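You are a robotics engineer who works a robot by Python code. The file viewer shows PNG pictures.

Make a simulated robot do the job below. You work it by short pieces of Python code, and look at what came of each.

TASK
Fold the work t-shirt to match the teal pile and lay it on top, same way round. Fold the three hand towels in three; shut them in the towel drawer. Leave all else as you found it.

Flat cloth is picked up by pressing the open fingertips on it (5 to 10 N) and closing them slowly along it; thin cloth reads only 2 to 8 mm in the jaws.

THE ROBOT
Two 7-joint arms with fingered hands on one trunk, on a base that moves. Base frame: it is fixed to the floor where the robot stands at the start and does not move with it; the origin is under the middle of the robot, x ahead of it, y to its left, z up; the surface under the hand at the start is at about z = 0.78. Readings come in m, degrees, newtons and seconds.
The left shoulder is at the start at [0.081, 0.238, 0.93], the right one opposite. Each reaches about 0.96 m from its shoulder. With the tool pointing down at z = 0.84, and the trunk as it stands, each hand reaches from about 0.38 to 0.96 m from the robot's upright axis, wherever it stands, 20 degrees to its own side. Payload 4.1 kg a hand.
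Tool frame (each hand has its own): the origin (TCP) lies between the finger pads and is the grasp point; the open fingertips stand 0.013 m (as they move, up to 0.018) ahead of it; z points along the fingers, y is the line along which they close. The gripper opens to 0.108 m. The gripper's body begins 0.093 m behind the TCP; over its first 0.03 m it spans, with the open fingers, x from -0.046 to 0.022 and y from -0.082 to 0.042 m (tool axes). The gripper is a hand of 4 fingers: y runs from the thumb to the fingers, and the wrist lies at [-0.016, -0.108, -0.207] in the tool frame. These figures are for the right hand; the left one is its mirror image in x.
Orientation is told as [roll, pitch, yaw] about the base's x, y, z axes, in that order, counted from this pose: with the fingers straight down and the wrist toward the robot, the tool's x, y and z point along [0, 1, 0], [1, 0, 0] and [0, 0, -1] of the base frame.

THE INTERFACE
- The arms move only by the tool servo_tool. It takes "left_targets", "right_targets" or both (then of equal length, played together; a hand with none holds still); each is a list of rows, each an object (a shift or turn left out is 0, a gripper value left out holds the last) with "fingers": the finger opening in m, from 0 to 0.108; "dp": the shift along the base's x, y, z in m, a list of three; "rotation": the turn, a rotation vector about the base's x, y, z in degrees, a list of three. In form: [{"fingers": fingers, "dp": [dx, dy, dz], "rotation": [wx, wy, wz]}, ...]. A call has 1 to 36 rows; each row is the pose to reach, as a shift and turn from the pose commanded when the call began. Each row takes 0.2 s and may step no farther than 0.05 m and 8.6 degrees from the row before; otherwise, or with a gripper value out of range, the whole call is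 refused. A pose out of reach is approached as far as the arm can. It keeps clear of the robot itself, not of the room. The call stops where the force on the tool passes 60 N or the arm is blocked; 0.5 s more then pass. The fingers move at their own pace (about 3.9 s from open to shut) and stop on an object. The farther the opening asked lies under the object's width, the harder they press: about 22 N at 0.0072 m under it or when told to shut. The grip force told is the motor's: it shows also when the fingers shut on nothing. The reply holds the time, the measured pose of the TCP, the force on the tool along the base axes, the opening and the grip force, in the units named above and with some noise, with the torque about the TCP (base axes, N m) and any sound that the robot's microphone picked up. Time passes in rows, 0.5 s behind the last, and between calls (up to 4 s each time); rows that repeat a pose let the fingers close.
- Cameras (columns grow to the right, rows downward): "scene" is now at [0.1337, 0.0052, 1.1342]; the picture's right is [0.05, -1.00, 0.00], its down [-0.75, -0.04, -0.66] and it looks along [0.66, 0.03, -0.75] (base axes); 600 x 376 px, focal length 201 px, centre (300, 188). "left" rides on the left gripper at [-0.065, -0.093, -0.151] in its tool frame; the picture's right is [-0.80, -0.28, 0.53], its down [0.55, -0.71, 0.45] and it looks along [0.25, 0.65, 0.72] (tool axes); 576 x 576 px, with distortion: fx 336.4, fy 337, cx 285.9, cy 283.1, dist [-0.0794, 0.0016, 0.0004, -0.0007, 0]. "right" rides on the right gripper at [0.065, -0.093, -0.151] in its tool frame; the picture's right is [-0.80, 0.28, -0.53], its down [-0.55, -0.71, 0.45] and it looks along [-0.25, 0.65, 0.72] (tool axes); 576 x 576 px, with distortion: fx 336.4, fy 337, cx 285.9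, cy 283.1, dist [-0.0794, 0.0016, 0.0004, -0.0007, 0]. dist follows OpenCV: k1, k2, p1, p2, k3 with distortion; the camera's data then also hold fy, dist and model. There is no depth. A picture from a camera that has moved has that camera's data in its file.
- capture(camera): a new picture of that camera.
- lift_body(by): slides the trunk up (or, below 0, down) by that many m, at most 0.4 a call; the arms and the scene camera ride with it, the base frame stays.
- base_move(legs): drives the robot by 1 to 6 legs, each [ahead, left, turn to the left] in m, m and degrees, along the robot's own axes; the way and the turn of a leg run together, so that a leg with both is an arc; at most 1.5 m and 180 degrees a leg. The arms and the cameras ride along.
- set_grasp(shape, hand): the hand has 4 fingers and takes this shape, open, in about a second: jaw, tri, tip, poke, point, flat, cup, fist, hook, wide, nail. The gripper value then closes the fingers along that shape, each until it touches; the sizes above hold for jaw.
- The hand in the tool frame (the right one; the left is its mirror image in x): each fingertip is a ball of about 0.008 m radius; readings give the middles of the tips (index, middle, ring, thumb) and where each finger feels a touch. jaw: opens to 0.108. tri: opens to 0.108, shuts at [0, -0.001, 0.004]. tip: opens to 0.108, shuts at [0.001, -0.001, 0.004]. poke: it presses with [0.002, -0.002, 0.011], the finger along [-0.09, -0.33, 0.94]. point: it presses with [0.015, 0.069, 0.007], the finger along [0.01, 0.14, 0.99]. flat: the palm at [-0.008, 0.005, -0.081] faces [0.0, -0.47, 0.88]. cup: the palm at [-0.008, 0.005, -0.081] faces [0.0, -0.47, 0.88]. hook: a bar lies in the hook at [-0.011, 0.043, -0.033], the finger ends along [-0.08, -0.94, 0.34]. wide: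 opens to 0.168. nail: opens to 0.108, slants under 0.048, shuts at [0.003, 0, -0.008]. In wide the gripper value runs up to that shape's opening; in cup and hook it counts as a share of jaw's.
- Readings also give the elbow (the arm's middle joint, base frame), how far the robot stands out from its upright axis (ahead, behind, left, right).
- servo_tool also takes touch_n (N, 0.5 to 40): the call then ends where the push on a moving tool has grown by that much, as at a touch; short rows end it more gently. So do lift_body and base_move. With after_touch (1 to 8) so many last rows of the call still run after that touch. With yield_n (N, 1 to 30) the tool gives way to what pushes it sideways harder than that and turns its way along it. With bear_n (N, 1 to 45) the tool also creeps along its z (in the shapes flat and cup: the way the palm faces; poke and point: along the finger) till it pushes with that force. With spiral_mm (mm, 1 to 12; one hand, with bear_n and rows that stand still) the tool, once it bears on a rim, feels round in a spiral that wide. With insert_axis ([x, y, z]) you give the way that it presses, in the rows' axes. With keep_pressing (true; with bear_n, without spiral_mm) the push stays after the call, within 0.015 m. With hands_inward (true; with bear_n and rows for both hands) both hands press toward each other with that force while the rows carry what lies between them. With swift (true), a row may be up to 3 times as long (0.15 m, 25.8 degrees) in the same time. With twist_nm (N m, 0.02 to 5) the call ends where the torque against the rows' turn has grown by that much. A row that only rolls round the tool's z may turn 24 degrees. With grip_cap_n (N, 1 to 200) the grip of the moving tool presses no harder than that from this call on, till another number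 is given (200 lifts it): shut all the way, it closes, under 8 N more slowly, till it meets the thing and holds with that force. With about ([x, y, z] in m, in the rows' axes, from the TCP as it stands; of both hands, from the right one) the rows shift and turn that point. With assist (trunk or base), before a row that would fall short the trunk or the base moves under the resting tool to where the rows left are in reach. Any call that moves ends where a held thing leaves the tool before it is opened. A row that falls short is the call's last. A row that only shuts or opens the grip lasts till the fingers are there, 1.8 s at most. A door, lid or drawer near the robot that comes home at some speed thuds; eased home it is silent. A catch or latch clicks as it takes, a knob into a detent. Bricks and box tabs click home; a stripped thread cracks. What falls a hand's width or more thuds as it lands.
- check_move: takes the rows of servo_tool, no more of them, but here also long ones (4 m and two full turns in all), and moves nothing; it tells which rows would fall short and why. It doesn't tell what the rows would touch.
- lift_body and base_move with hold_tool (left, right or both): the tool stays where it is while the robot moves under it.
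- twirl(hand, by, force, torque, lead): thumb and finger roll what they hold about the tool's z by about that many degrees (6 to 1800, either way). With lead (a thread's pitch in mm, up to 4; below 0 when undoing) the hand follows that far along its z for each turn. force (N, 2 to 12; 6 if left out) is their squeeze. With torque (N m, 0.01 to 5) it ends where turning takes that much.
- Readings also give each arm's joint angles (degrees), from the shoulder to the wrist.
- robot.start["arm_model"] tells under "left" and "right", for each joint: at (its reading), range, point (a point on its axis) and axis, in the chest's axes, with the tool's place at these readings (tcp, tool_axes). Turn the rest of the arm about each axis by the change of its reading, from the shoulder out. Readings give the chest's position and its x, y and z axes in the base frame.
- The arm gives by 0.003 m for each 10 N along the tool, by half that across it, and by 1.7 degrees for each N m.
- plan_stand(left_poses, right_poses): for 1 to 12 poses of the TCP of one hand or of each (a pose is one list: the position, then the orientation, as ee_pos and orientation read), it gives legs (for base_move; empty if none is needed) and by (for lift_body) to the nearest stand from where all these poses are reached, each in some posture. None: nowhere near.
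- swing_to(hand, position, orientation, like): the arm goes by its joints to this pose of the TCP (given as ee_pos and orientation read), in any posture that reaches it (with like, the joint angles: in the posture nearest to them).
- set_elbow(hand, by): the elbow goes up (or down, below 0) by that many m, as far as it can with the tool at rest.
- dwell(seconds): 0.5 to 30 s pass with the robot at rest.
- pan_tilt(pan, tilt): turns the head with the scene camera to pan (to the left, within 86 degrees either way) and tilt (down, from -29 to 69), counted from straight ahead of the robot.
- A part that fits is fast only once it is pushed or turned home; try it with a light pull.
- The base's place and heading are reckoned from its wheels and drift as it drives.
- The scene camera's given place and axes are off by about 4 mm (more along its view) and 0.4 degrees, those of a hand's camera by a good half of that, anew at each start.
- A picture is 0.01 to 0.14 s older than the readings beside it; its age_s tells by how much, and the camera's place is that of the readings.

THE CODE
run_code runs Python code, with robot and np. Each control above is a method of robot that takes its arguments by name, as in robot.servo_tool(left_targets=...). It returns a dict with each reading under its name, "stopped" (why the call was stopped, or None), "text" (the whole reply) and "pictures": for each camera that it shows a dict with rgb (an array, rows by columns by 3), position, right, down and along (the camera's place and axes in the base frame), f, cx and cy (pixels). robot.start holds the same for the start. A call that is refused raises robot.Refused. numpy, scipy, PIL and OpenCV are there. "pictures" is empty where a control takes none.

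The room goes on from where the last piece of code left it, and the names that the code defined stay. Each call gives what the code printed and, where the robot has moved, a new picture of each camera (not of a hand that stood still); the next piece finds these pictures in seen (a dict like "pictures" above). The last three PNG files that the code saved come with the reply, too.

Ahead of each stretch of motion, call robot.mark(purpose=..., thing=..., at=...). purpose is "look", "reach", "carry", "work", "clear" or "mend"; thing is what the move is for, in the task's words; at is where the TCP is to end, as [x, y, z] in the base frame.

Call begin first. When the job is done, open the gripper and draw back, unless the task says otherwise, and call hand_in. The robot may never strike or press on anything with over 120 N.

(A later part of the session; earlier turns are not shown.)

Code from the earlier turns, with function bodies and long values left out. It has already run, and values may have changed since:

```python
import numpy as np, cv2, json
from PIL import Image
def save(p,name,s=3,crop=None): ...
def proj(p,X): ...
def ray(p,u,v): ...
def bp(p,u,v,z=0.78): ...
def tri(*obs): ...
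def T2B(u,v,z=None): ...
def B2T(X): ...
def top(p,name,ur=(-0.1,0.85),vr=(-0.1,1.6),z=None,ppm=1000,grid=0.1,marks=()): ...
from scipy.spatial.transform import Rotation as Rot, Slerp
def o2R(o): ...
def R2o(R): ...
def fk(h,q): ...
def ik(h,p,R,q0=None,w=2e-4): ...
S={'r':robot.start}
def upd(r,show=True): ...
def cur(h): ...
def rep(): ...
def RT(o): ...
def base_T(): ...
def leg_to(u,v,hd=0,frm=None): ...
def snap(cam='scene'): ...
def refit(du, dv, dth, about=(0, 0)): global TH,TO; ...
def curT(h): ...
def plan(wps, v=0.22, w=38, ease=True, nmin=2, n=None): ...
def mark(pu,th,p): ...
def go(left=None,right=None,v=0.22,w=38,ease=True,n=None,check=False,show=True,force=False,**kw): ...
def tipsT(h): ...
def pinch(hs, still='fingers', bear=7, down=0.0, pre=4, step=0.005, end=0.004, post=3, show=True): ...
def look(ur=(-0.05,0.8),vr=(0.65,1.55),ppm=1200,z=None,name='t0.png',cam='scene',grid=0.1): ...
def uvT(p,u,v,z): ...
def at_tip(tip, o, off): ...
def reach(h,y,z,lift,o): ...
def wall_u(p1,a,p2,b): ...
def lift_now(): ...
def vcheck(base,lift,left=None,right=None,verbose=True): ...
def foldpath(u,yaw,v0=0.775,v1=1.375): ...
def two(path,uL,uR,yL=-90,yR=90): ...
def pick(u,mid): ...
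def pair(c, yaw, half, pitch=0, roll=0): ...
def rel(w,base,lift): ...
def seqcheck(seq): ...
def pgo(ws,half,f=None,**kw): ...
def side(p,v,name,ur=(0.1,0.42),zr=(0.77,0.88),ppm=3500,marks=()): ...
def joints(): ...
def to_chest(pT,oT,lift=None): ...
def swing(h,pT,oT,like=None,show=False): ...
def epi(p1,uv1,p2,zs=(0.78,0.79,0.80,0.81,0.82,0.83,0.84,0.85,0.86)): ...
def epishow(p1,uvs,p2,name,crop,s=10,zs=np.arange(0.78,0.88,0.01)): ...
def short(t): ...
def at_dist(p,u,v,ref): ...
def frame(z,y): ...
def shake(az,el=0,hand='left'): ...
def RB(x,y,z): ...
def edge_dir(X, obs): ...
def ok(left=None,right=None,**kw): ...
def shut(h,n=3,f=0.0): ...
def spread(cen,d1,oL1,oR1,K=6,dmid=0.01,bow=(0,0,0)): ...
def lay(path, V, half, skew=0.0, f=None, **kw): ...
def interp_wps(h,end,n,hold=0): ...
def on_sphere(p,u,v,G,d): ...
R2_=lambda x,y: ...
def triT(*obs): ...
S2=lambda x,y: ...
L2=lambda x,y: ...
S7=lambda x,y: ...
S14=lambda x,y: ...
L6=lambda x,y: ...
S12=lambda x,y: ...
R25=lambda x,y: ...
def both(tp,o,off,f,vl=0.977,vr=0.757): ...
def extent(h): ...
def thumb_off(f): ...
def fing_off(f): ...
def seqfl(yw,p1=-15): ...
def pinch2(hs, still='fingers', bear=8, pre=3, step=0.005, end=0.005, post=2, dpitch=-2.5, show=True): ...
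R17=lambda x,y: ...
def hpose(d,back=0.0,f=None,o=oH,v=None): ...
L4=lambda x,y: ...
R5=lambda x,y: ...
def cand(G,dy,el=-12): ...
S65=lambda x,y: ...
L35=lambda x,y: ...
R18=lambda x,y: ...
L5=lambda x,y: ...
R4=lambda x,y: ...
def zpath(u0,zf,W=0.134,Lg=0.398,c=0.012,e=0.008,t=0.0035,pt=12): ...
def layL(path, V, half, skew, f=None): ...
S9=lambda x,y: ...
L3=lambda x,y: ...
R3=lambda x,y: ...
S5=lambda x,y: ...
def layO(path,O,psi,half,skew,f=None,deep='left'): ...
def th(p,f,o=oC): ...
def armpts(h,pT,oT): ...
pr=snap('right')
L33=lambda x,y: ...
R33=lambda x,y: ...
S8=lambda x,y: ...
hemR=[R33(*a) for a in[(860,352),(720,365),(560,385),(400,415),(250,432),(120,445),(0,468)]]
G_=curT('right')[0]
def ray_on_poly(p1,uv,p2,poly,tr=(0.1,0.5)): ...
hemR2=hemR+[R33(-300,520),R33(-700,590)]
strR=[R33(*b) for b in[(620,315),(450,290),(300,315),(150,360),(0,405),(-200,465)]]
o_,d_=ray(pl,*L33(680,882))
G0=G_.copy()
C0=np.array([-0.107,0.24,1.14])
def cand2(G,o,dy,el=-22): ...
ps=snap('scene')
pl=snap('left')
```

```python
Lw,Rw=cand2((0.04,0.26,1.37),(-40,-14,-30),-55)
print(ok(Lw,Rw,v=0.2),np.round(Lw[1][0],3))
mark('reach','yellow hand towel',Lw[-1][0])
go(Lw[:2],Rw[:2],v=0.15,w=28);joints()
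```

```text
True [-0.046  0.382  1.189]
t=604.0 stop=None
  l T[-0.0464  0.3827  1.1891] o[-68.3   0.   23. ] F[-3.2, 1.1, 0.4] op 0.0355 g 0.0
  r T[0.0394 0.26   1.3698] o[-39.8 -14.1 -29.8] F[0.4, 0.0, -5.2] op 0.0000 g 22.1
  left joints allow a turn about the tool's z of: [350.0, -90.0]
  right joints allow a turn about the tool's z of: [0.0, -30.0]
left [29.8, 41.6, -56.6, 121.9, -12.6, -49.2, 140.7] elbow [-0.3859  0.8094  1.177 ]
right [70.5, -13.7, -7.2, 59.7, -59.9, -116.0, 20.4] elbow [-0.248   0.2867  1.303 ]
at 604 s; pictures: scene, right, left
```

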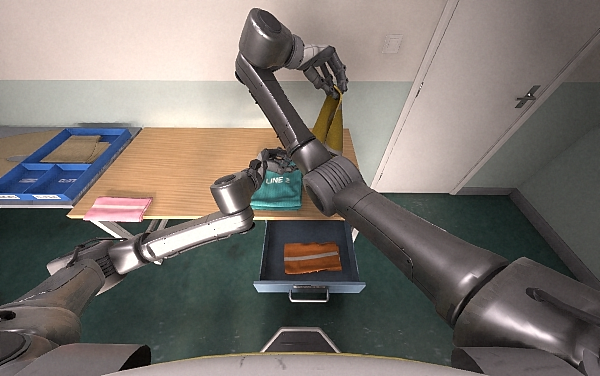

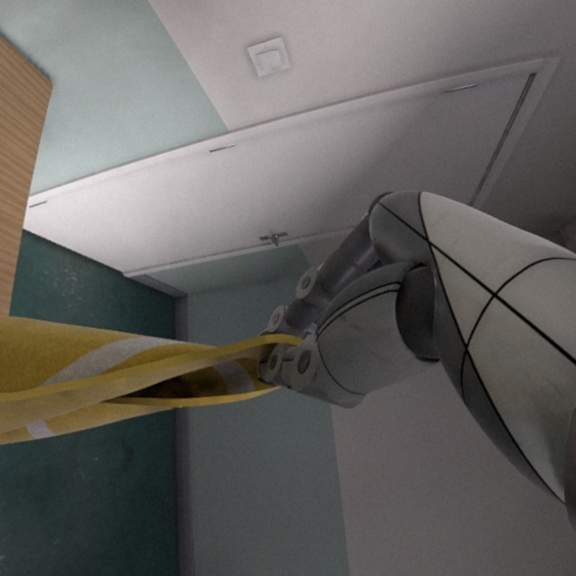

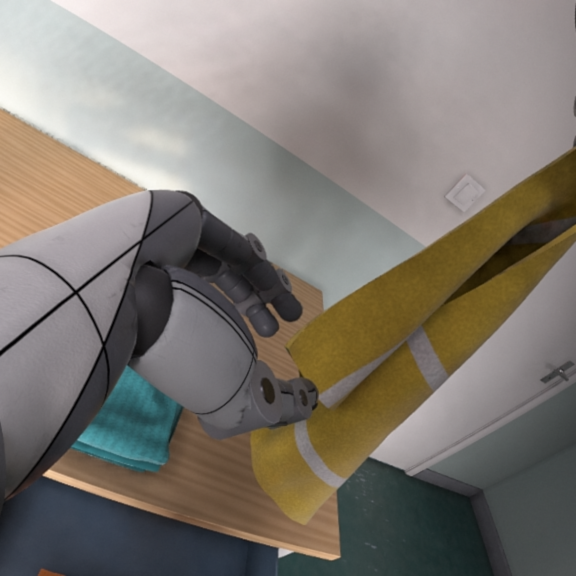

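```python
ps=snap('scene');pl=snap('left');pr=snap('right')
save(pl,'l.png',1.8);save(ps,'s.png',7,crop=(265,85,385,210))
```

```text
at 605 s; pictures: l.png, s.png
```

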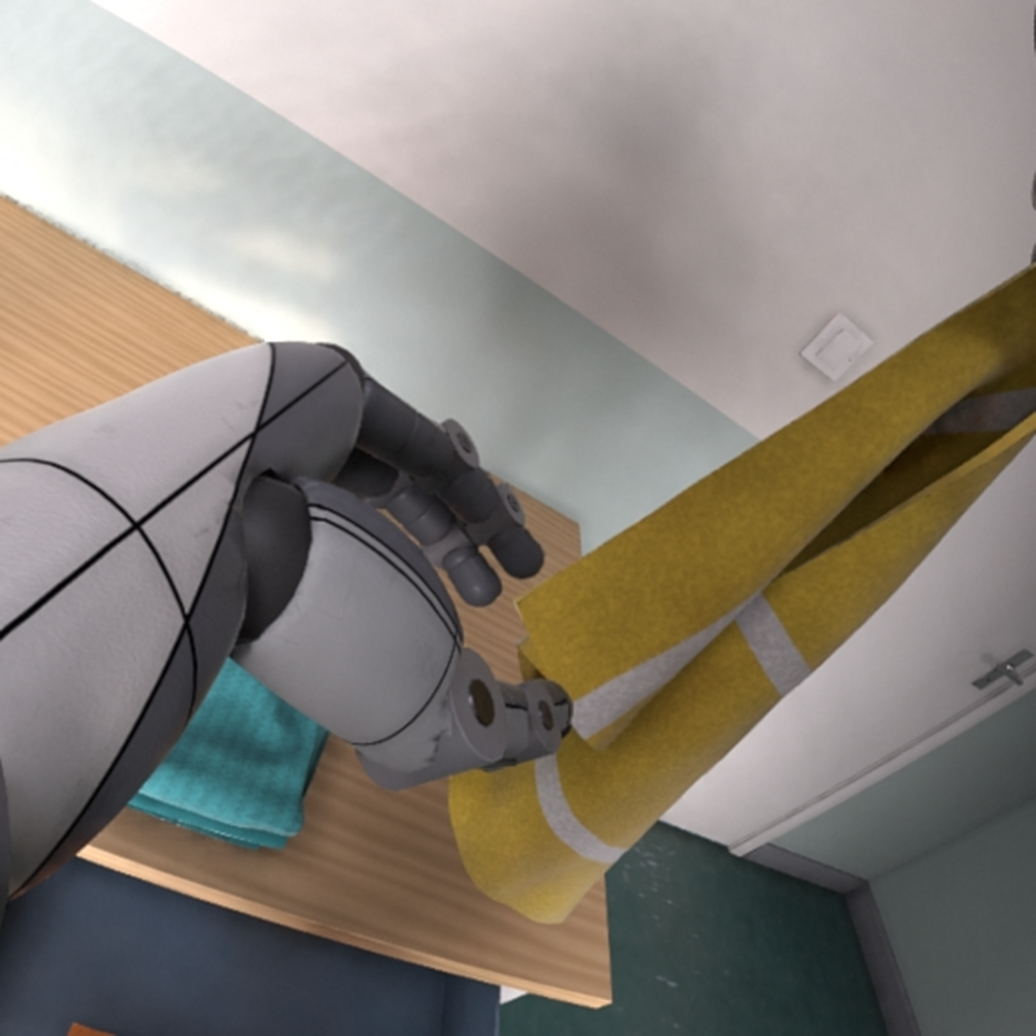

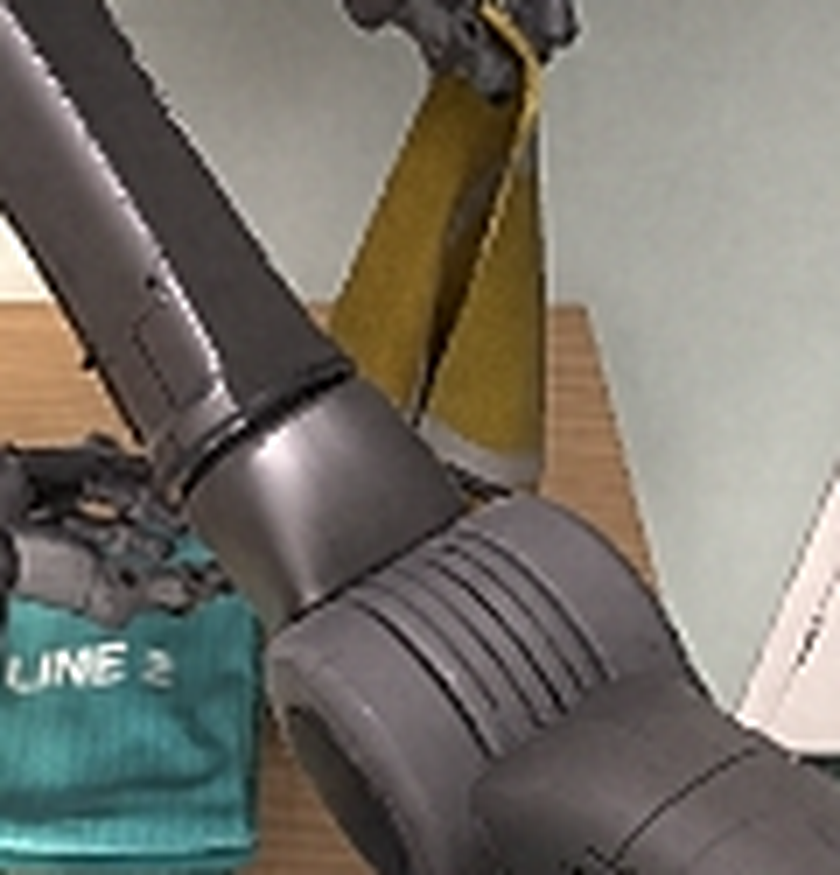

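```python
pl=snap('left');pr=snap('right');ps=snap('scene')
save(pr,'r.png',3.3,crop=(0,280,330,470));save(pl,'l.png',5,crop=(250,270,450,450))
L18=lambda x,y:(x/1.8,y/1.8);S7=lambda x,y:(265+x/7,85+y/7);G_=curT('right')[0]
hemS=[S7(*a) for a in[(440,70),(400,160),(365,250),(330,335),(290,440),(255,530),(230,600)]]
for a in [(960,310),(900,355),(770,435),(660,510),(570,568),(517,602)]:
    e,t_,X=ray_on_poly(pl,L18(*a),ps,hemS);print(a,round(e,2),round(t_,3),X.round(3),round(np.linalg.norm(X-G_),3))
for d in (0.235,0.245,0.255): print(d,on_sphere(pl,*L18(517,602),G_,d))
```

```text
(960, 310) 0.01 0.297 [0.061 0.28  1.343] 0.04
(900, 355) 0.02 0.28 [0.051 0.292 1.316] 0.064
(770, 435) 0.01 0.277 [0.053 0.307 1.26 ] 0.12
(660, 510) 0.01 0.276 [0.046 0.324 1.207] 0.175
(570, 568) 0.02 0.29 [0.044 0.338 1.158] 0.225
(517, 602) 0.02 0.302 [0.042 0.348 1.127] 0.258
0.235 [array([-0.072 ,  0.4022,  1.2195]), array([-0.011 ,  0.3732,  1.1701])]
0.245 [array([-0.1005,  0.4158,  1.2426]), array([0.0174, 0.3596, 1.147 ])]
0.255 [array([-0.1198,  0.425 ,  1.2582]), array([0.0368, 0.3504, 1.1314])]
at 609 s; pictures: r.png, l.png
```

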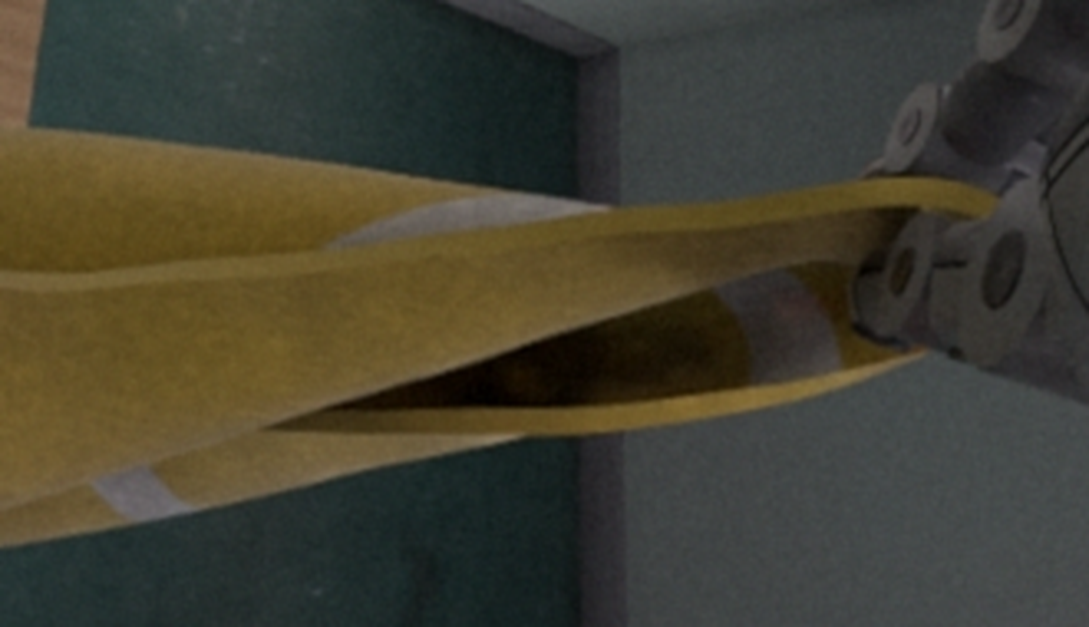

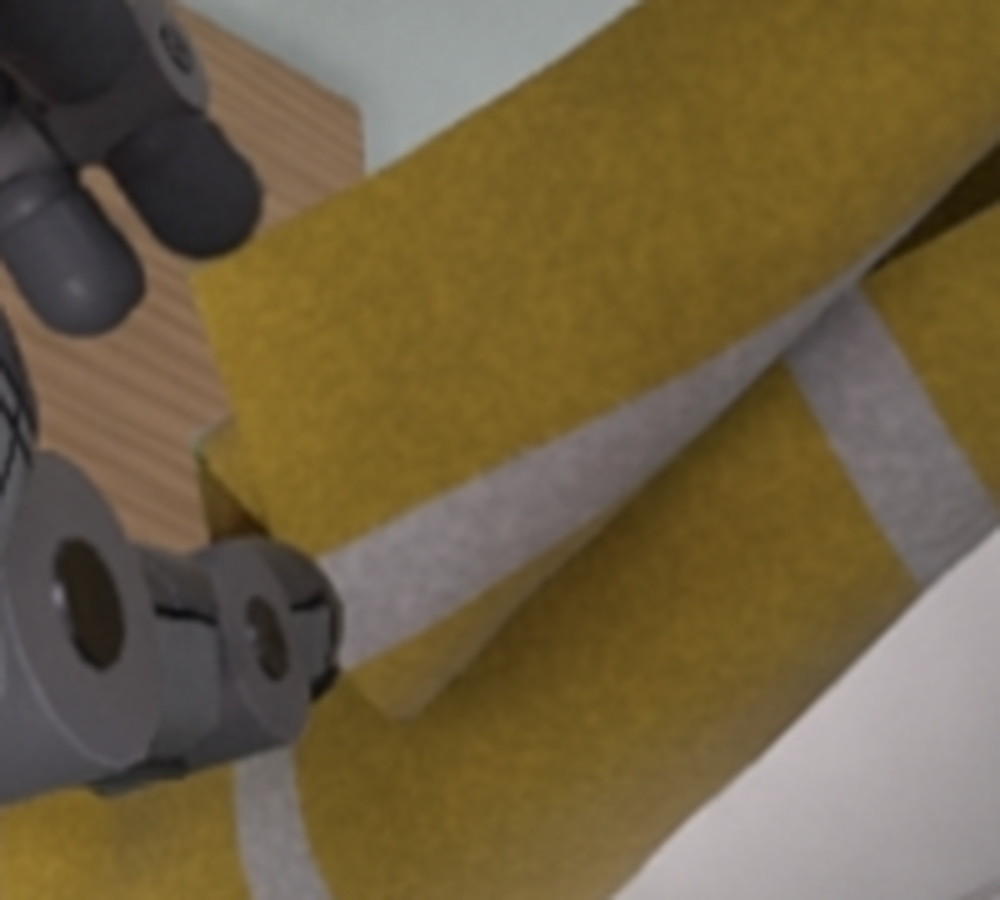

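```python
R33=lambda x,y:(x/3.3,280+y/3.3);L5=lambda x,y:(250+x/5,270+y/5)
hemR=[R33(*a) for a in[(860,190),(700,215),(560,228),(400,255),(250,268),(100,282),(0,280),(-200,285),(-500,295)]]
for a in [L18(900,355),L18(770,435),L18(660,510),L5(640,0),L5(380,172),L5(192,265)]:
    e,t_,X=ray_on_poly(pl,a,pr,hemR);print(np.round(a),round(e,2),round(t_,3),X.round(3),round(np.linalg.norm(X-G_),3),((proj(pr,T2B(*X))-[0,280])*3.3).round())
for d in (0.24,0.25): print(d,on_sphere(pl,*L5(192,265),G_,d)[1].round(3))
print('mid stripe long edge',triT((pl,*L5(820,320)),(pr,*R33(120,475))))
o_,d_=ray(pl,*L5(330,610));print([B2T(o_+t_*d_).round(3) for t_ in(0.29,0.31,0.33,0.35)])
print(B2T(pl['position']))
```

```text
[500. 197.] 0.35 0.268 [0.041 0.299 1.315] 0.067 [500. 237.]
[428. 242.] 0.06 0.26 [0.039 0.316 1.263] 0.121 [134. 279.]
[367. 283.] 0.26 0.27 [0.041 0.327 1.209] 0.174 [-158.  285.]
[378. 270.] 0.36 0.264 [0.041 0.329 1.224] 0.161 [-113.  282.]
[326. 304.] 0.29 0.279 [0.041 0.341 1.174] 0.211 [-357.  291.]
[288. 323.] 5.61 0.292 [0.041 0.355 1.14 ] 0.249 [-518.  290.]
0.24 [0.022 0.363 1.154]
0.25 [0.043 0.354 1.138]
mid stripe long edge (array([0.0108, 0.2797, 1.2102]), array([0.0051, 0.0051]))
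[array([-0.001,  0.314,  1.122]), array([0.011, 0.304, 1.109]), array([0.023, 0.295, 1.097]), array([0.035, 0.285, 1.084])]
[-0.1778  0.4526  1.3052]
at 609 s; pictures: none, as the robot has not moved
```

```python
oL=shake(-100,-22);R=o2R(oL);gp=np.array([0.036,0.330,1.153])
Lw=[((0.0,0.40,1.185),shake(-85,-22),0.035),(tuple(gp-0.06*R[:,2]),oL,0.035),(tuple(gp),oL,0.035)]
go(left=Lw,v=0.08,w=28)
pl=snap('left');save(pl,'l.png',4,crop=(190,220,430,460))
```

```text
t=612.5 stop=None
  l T[0.036  0.3298 1.1531] o[-67.8   0.3  -9.7] F[-2.3, 0.5, -0.9] op 0.0355 g 0.1
  r T[0.04   0.2599 1.3698] o[-39.8 -14.1 -29.8] F[0.5, 0.4, -4.2] op 0.0000 g 22.2
  left joints allow a turn about the tool's z of: [80.0, -60.0]
at 613 s; pictures: scene, left, l.png
```

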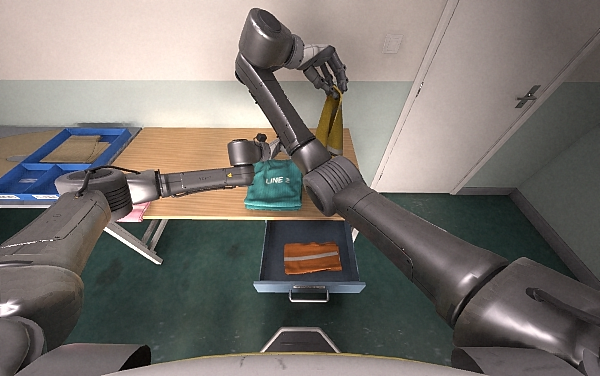

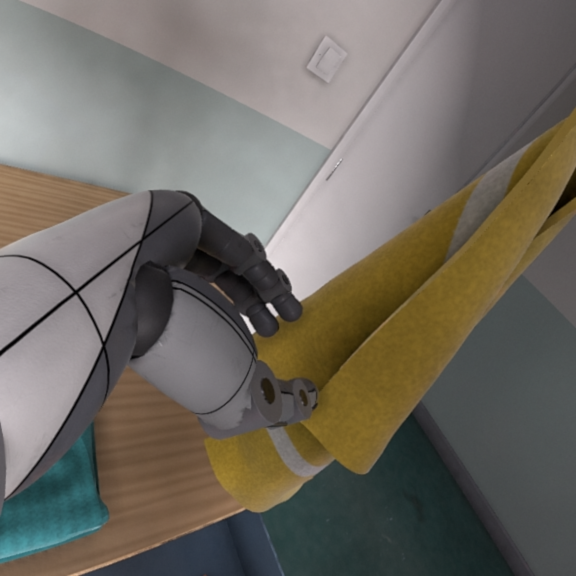

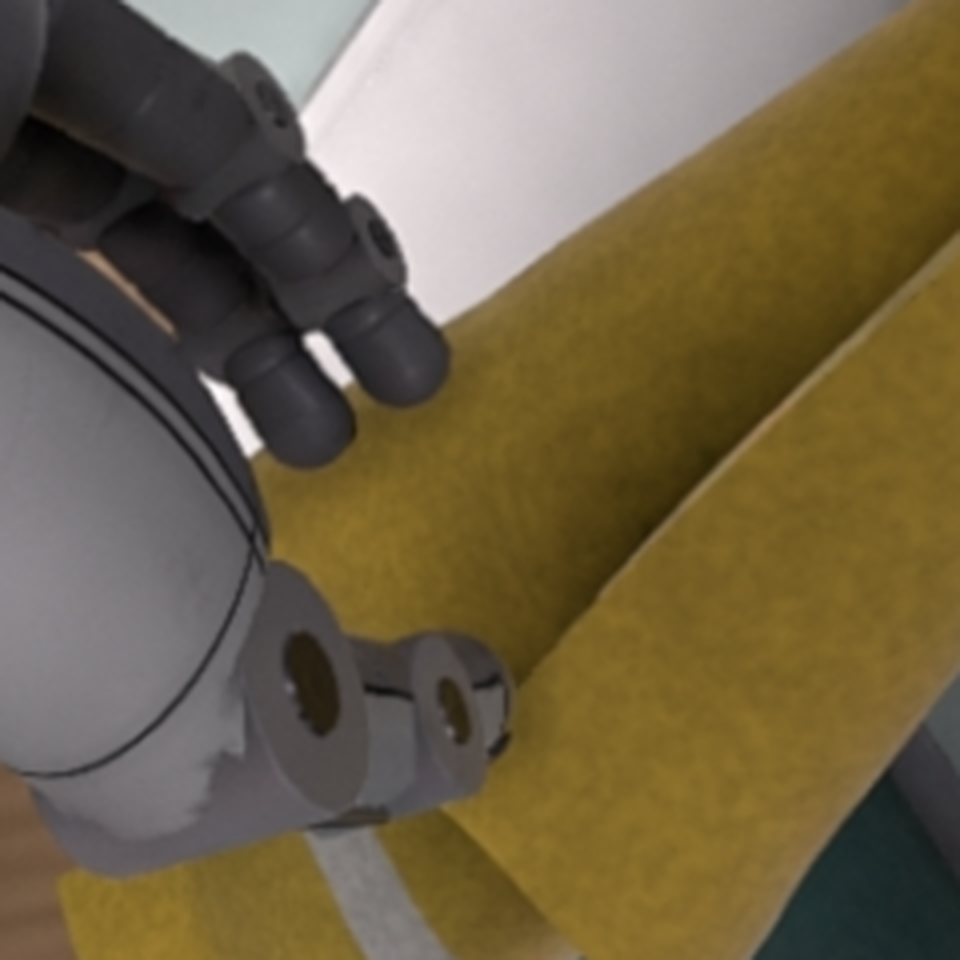

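```python
pl2=snap('left');pr2=snap('right');ps2=snap('scene')
Image.fromarray(np.vstack([np.array(Image.fromarray(p['rgb']).crop((0,280,330,470)).resize((990,570),Image.BICUBIC)) for p in(pr,pr2)])).save('r.png')
save(pl2,'l.png',3,crop=(236,130,576,500))
Image.fromarray(np.hstack([np.array(Image.fromarray(p['rgb']).crop((280,85,360,175)).resize((560,630),Image.BICUBIC)) for p in(ps,ps2)])).save('s.png')
print(tipsT('left'),B2T(pl2['position']))
```

```text
[[0.059  0.318  1.1598]
 [0.0603 0.3259 1.1435]
 [0.0623 0.3357 1.1272]
 [0.0112 0.3322 1.1502]] [-0.0359  0.4588  1.2707]
at 614 s; pictures: r.png, l.png, s.png
```

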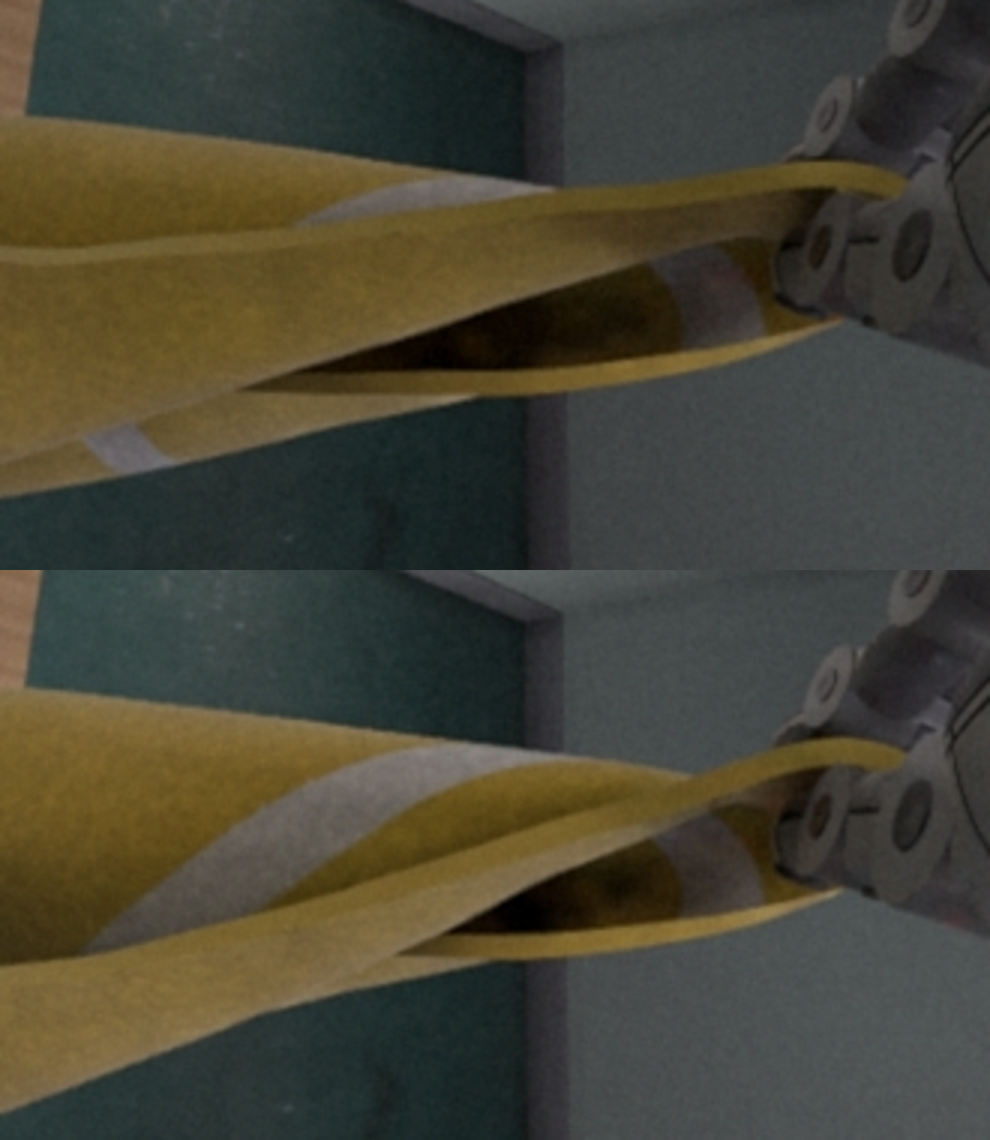

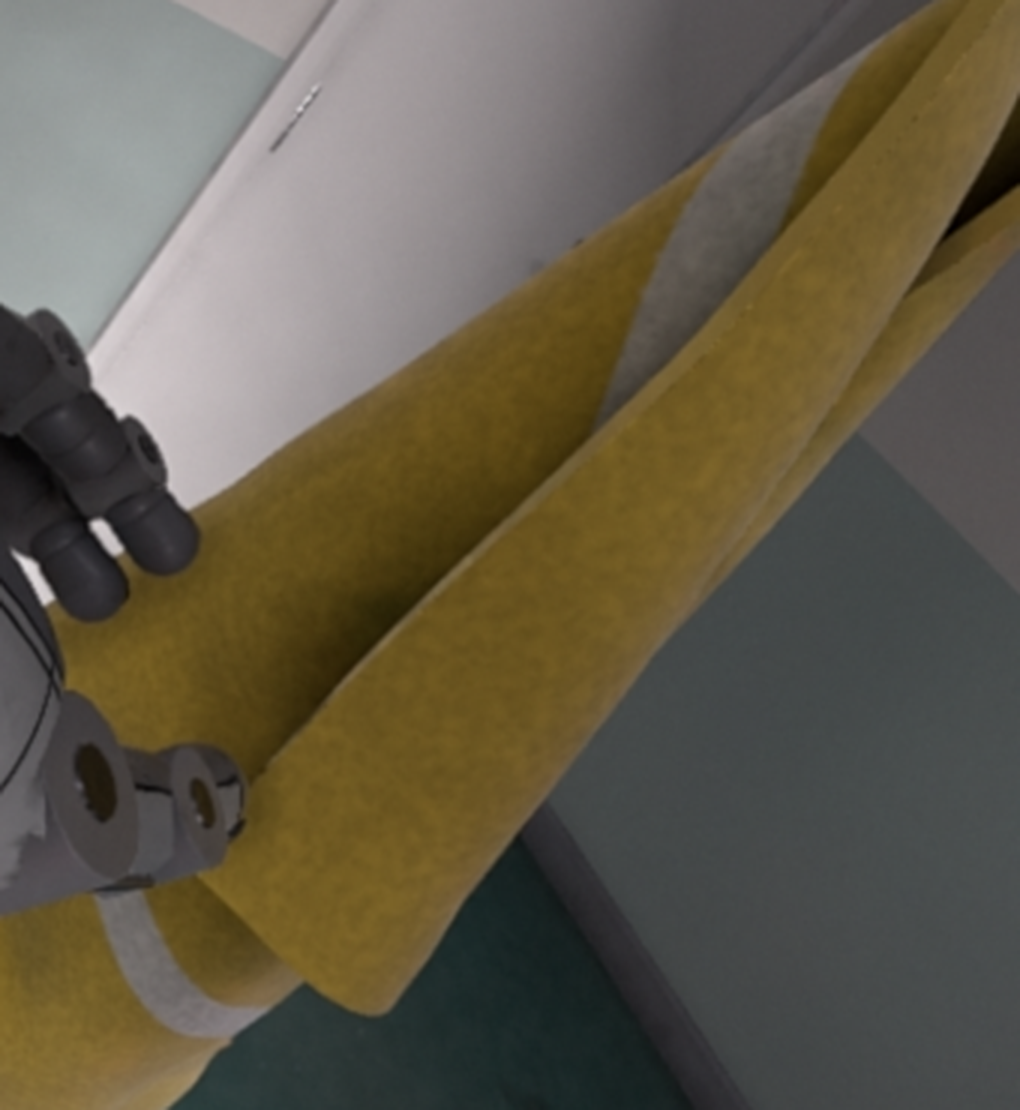

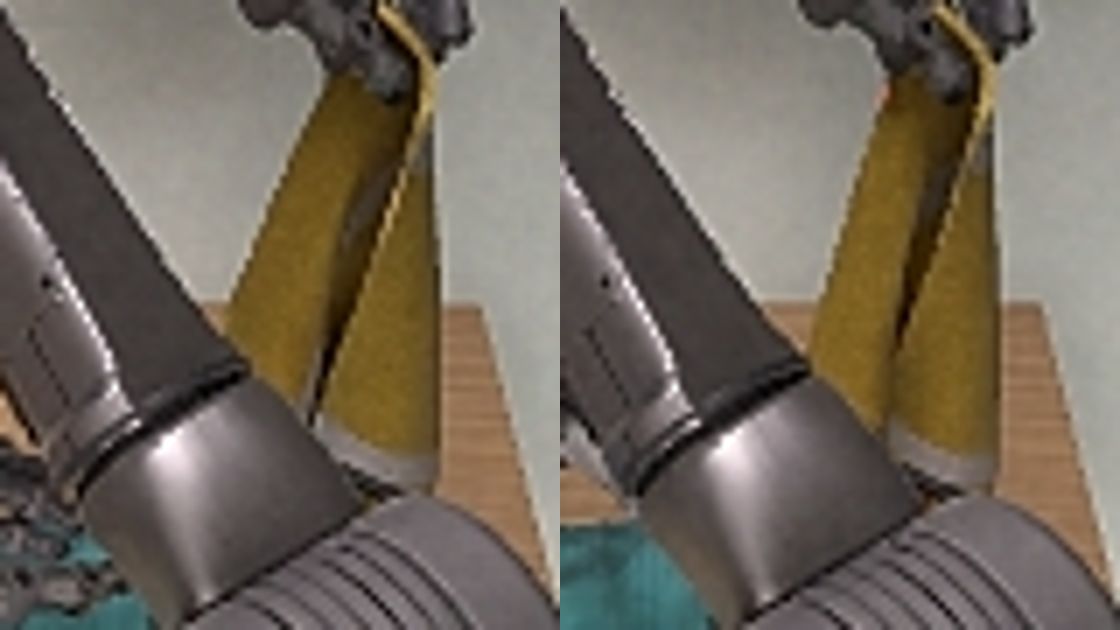

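```python
pl=snap('left');pr=snap('right');ps=snap('scene')
save(pl,'l.png',1.6);save(pr,'r.png',1.6);save(ps,'s.png',2)
print(curT('left'),curT('right'));print(tipsT('left'));print(joints())
```

```text
(array([0.036 , 0.3298, 1.1531]), array([-67.8 ,   0.3 ,  -9.75])) (array([0.04  , 0.2599, 1.3698]), array([-39.8 , -14.1 , -29.85]))
[[0.059  0.318  1.1598]
 [0.0603 0.3259 1.1435]
 [0.0623 0.3357 1.1272]
 [0.0112 0.3322 1.1502]]
left [56.3, 43.5, -77.9, 89.6, 18.7, 2.0, 125.6] elbow [-0.2718  0.7822  1.292 ]
right [70.5, -13.7, -7.3, 59.8, -60.0, -116.1, 20.3] elbow [-0.248   0.2867  1.303 ]
None
at 614 s; pictures: l.png, r.png, s.png
```

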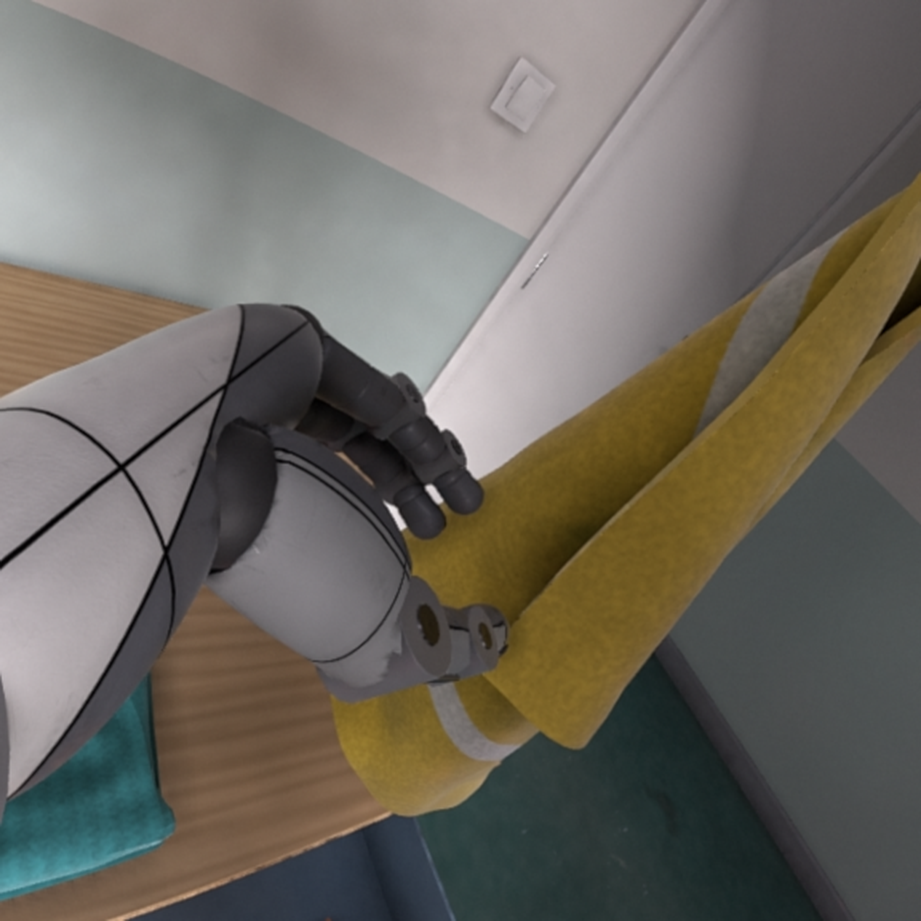

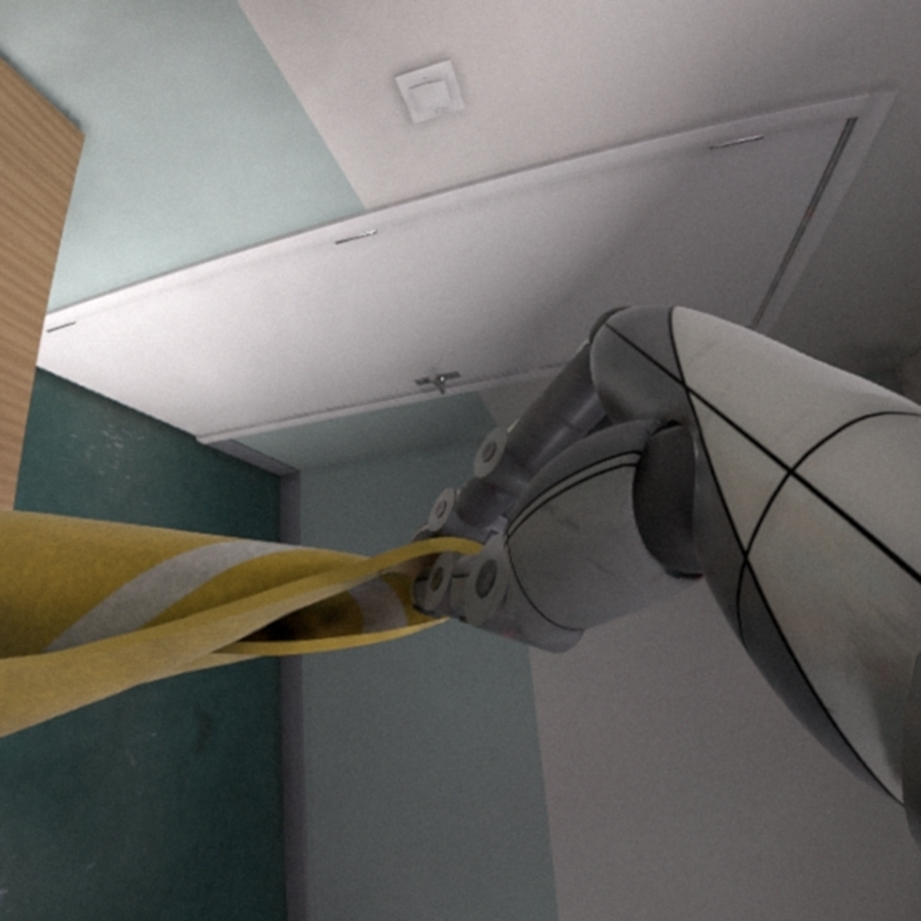

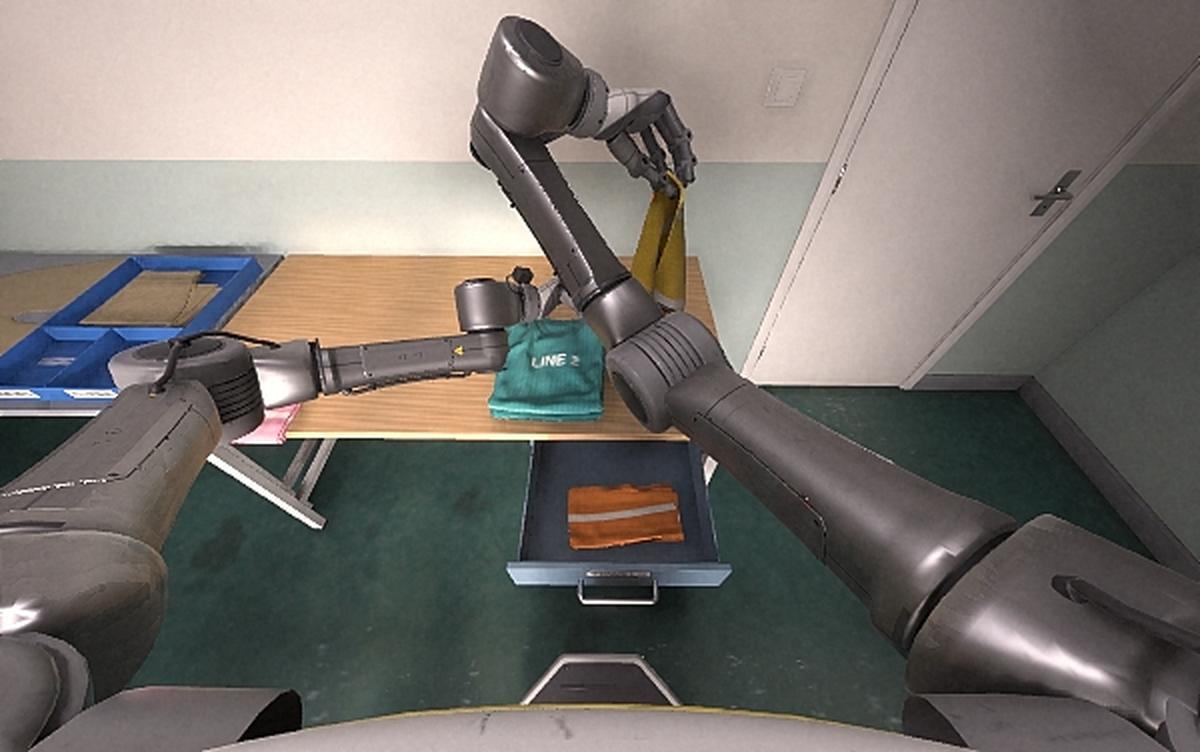

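```python
pl0=pl
oL=shake(-100,-22)
mark('mend','yellow hand towel',(0.022,0.395,1.165))
r=go(left=[((0.038,0.365,1.160),oL,0.045),((0.022,0.395,1.165),oL,0.05)],v=0.1)
pl=snap('left');pr=snap('right');save(pl,'l.png',1.6);save(pr,'r.png',1.6);print(tipsT('left'))
```

```text
t=615.6 stop=None
  l T[0.0216 0.3954 1.1641] o[-67.7  -0.2 -10.2] F[-1.1, -1.3, -1.2] op 0.0496 g 0.0
  r T[0.04   0.2599 1.3699] o[-39.8 -14.1 -29.8] F[0.6, 0.5, -4.3] op 0.0000 g 22.5
  left joints allow a turn about the tool's z of: [90.0, -60.0]
[[ 0.0516  0.3832  1.1708]
 [ 0.0541  0.3891  1.1541]
 [ 0.0552  0.3999  1.1381]
 [-0.0106  0.399   1.1601]]
at 616 s; pictures: scene, left, l.png, r.png
```

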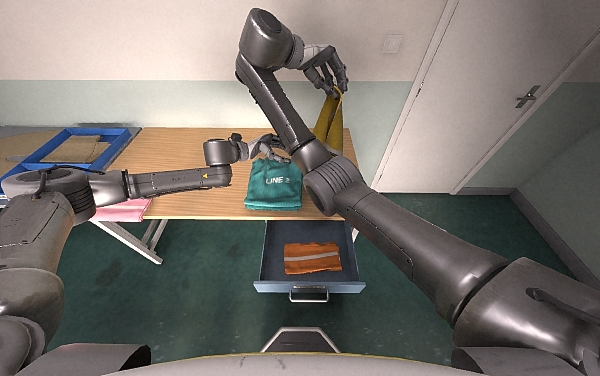

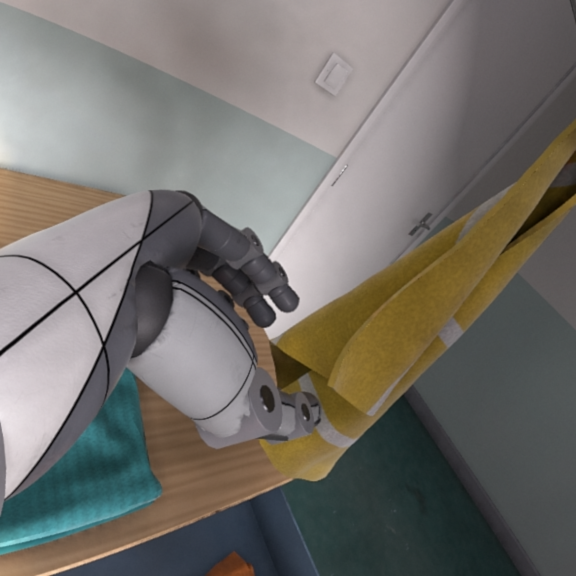

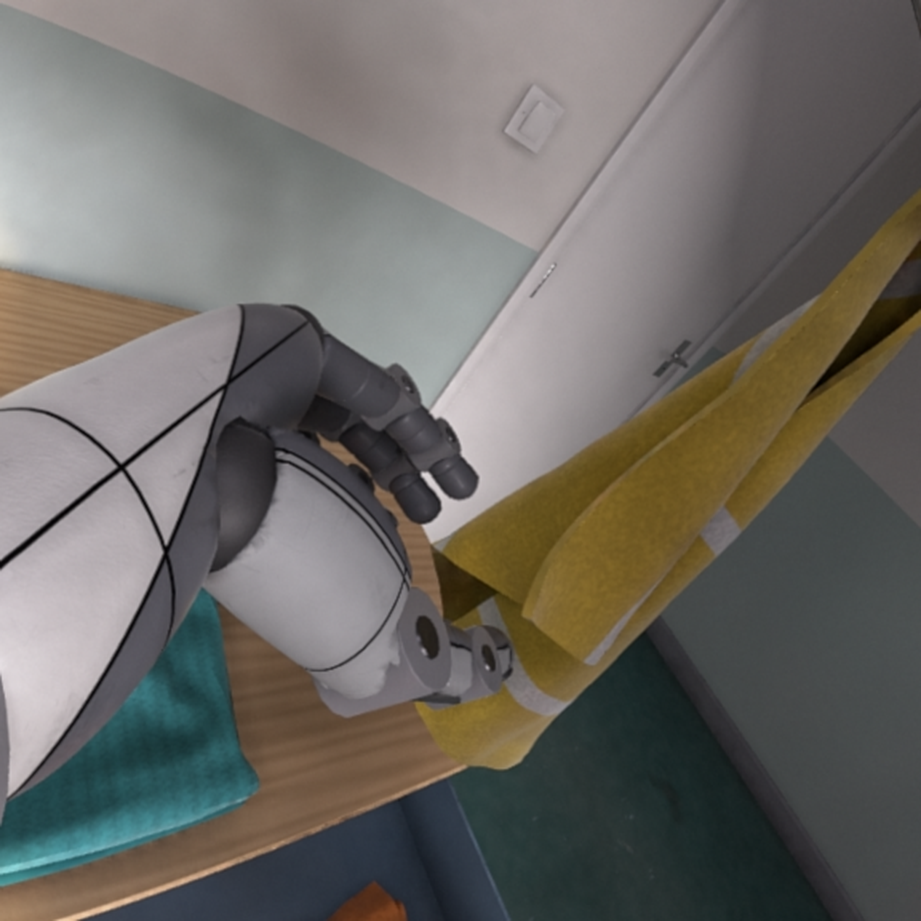

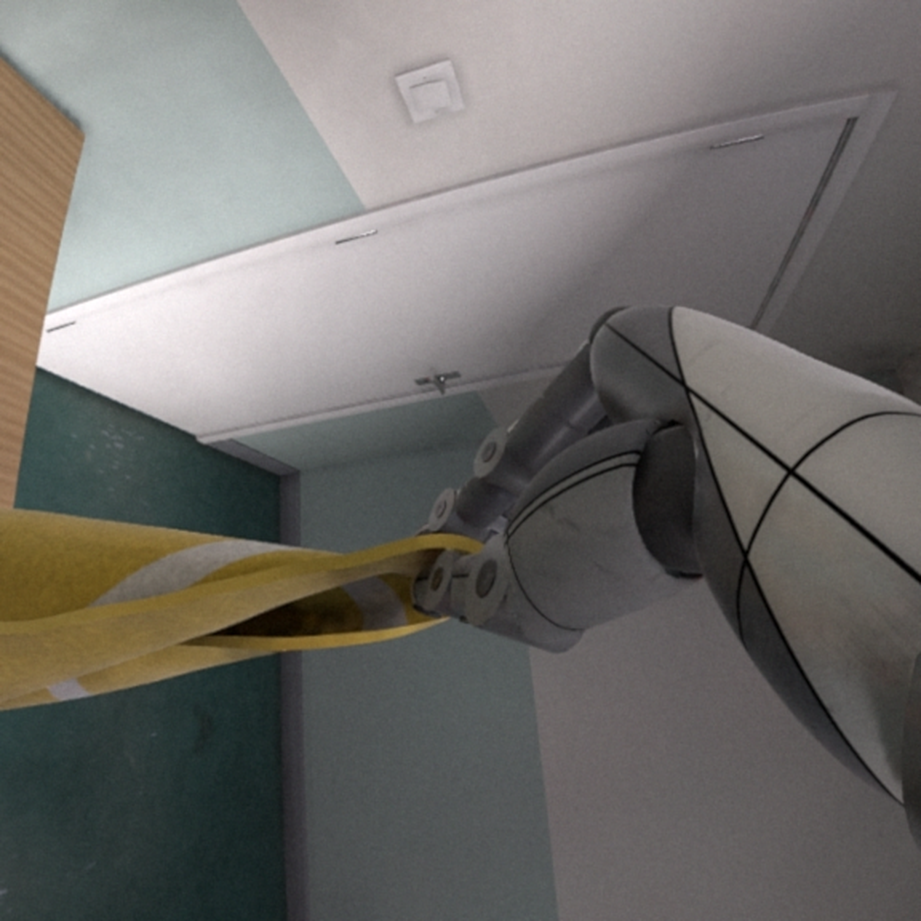

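```python
save(pl,'l.png',4,crop=(250,250,480,480))
ps=snap('scene');save(ps,'s.png',6,crop=(240,70,380,200))
G=curT('right')[0]
for d in (0.235,0.245,0.255,0.265): print(d,on_sphere(pl,328,385,G,d))
print(B2T(pl['position']))
```

```text
0.235 None
0.245 [array([-0.0193,  0.4334,  1.2074]), array([0.0042, 0.3627, 1.1504])]
0.255 [array([-0.0289,  0.462 ,  1.2304]), array([0.0138, 0.3341, 1.1273])]
0.265 [array([-0.0355,  0.482 ,  1.2465]), array([0.0204, 0.3141, 1.1112])]
[-0.0498  0.5248  1.281 ]
at 617 s; pictures: l.png, s.png
```

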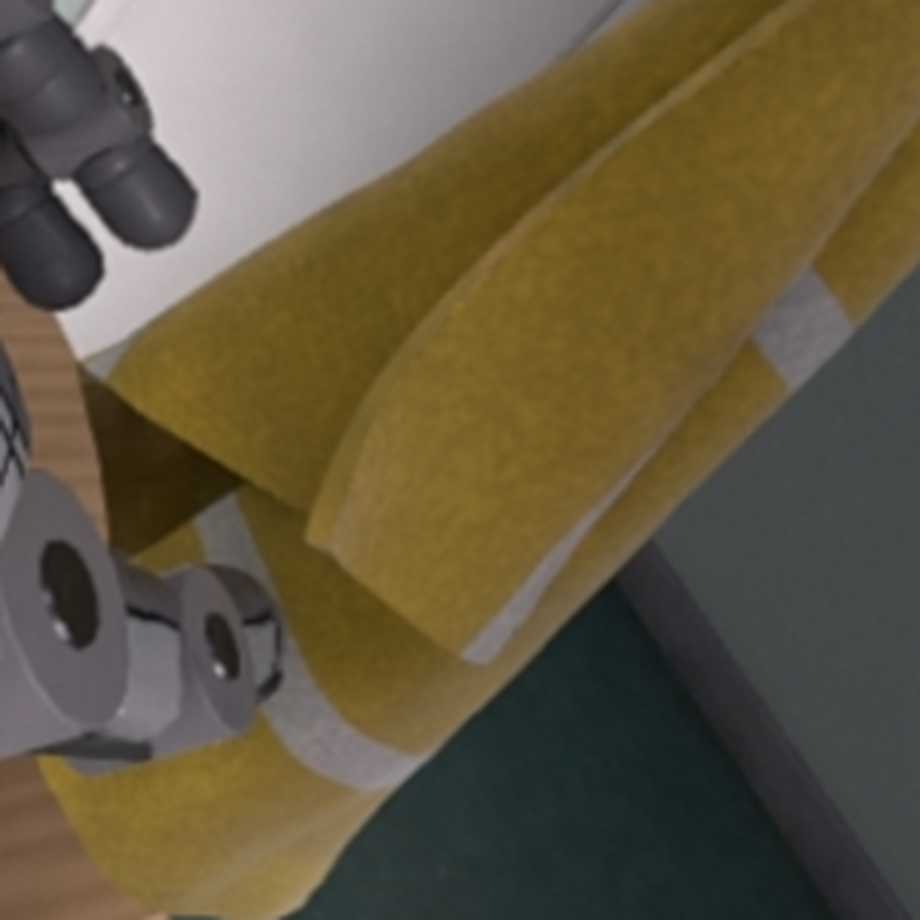

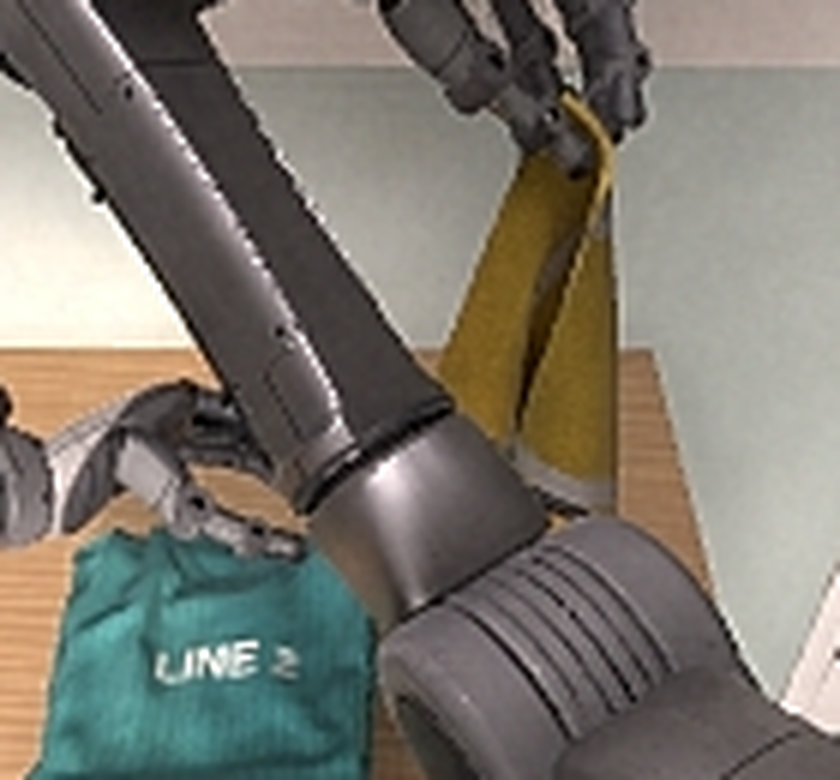

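```python
pl1=pl
mark('reach','yellow hand towel',(0.012,0.395,1.14))
r=go(left=[((0.012,0.395,1.138),oL,0.05)],v=0.1)
pl2=snap('left');save(pl2,'l.png',4,crop=(250,230,480,460))
```

```text
t=618.5 stop=None
  l T[0.012  0.3949 1.1385] o[-68.3  -0.2 -10.3] F[-0.9, 1.4, -0.1] op 0.0498 g 0.0
  r T[0.0401 0.26   1.3699] o[-39.8 -14.1 -29.8] F[0.7, 0.3, -4.3] op 0.0000 g 21.9
  left joints allow a turn about the tool's z of: [90.0, -60.0]
at 619 s; pictures: scene, left, l.png
```

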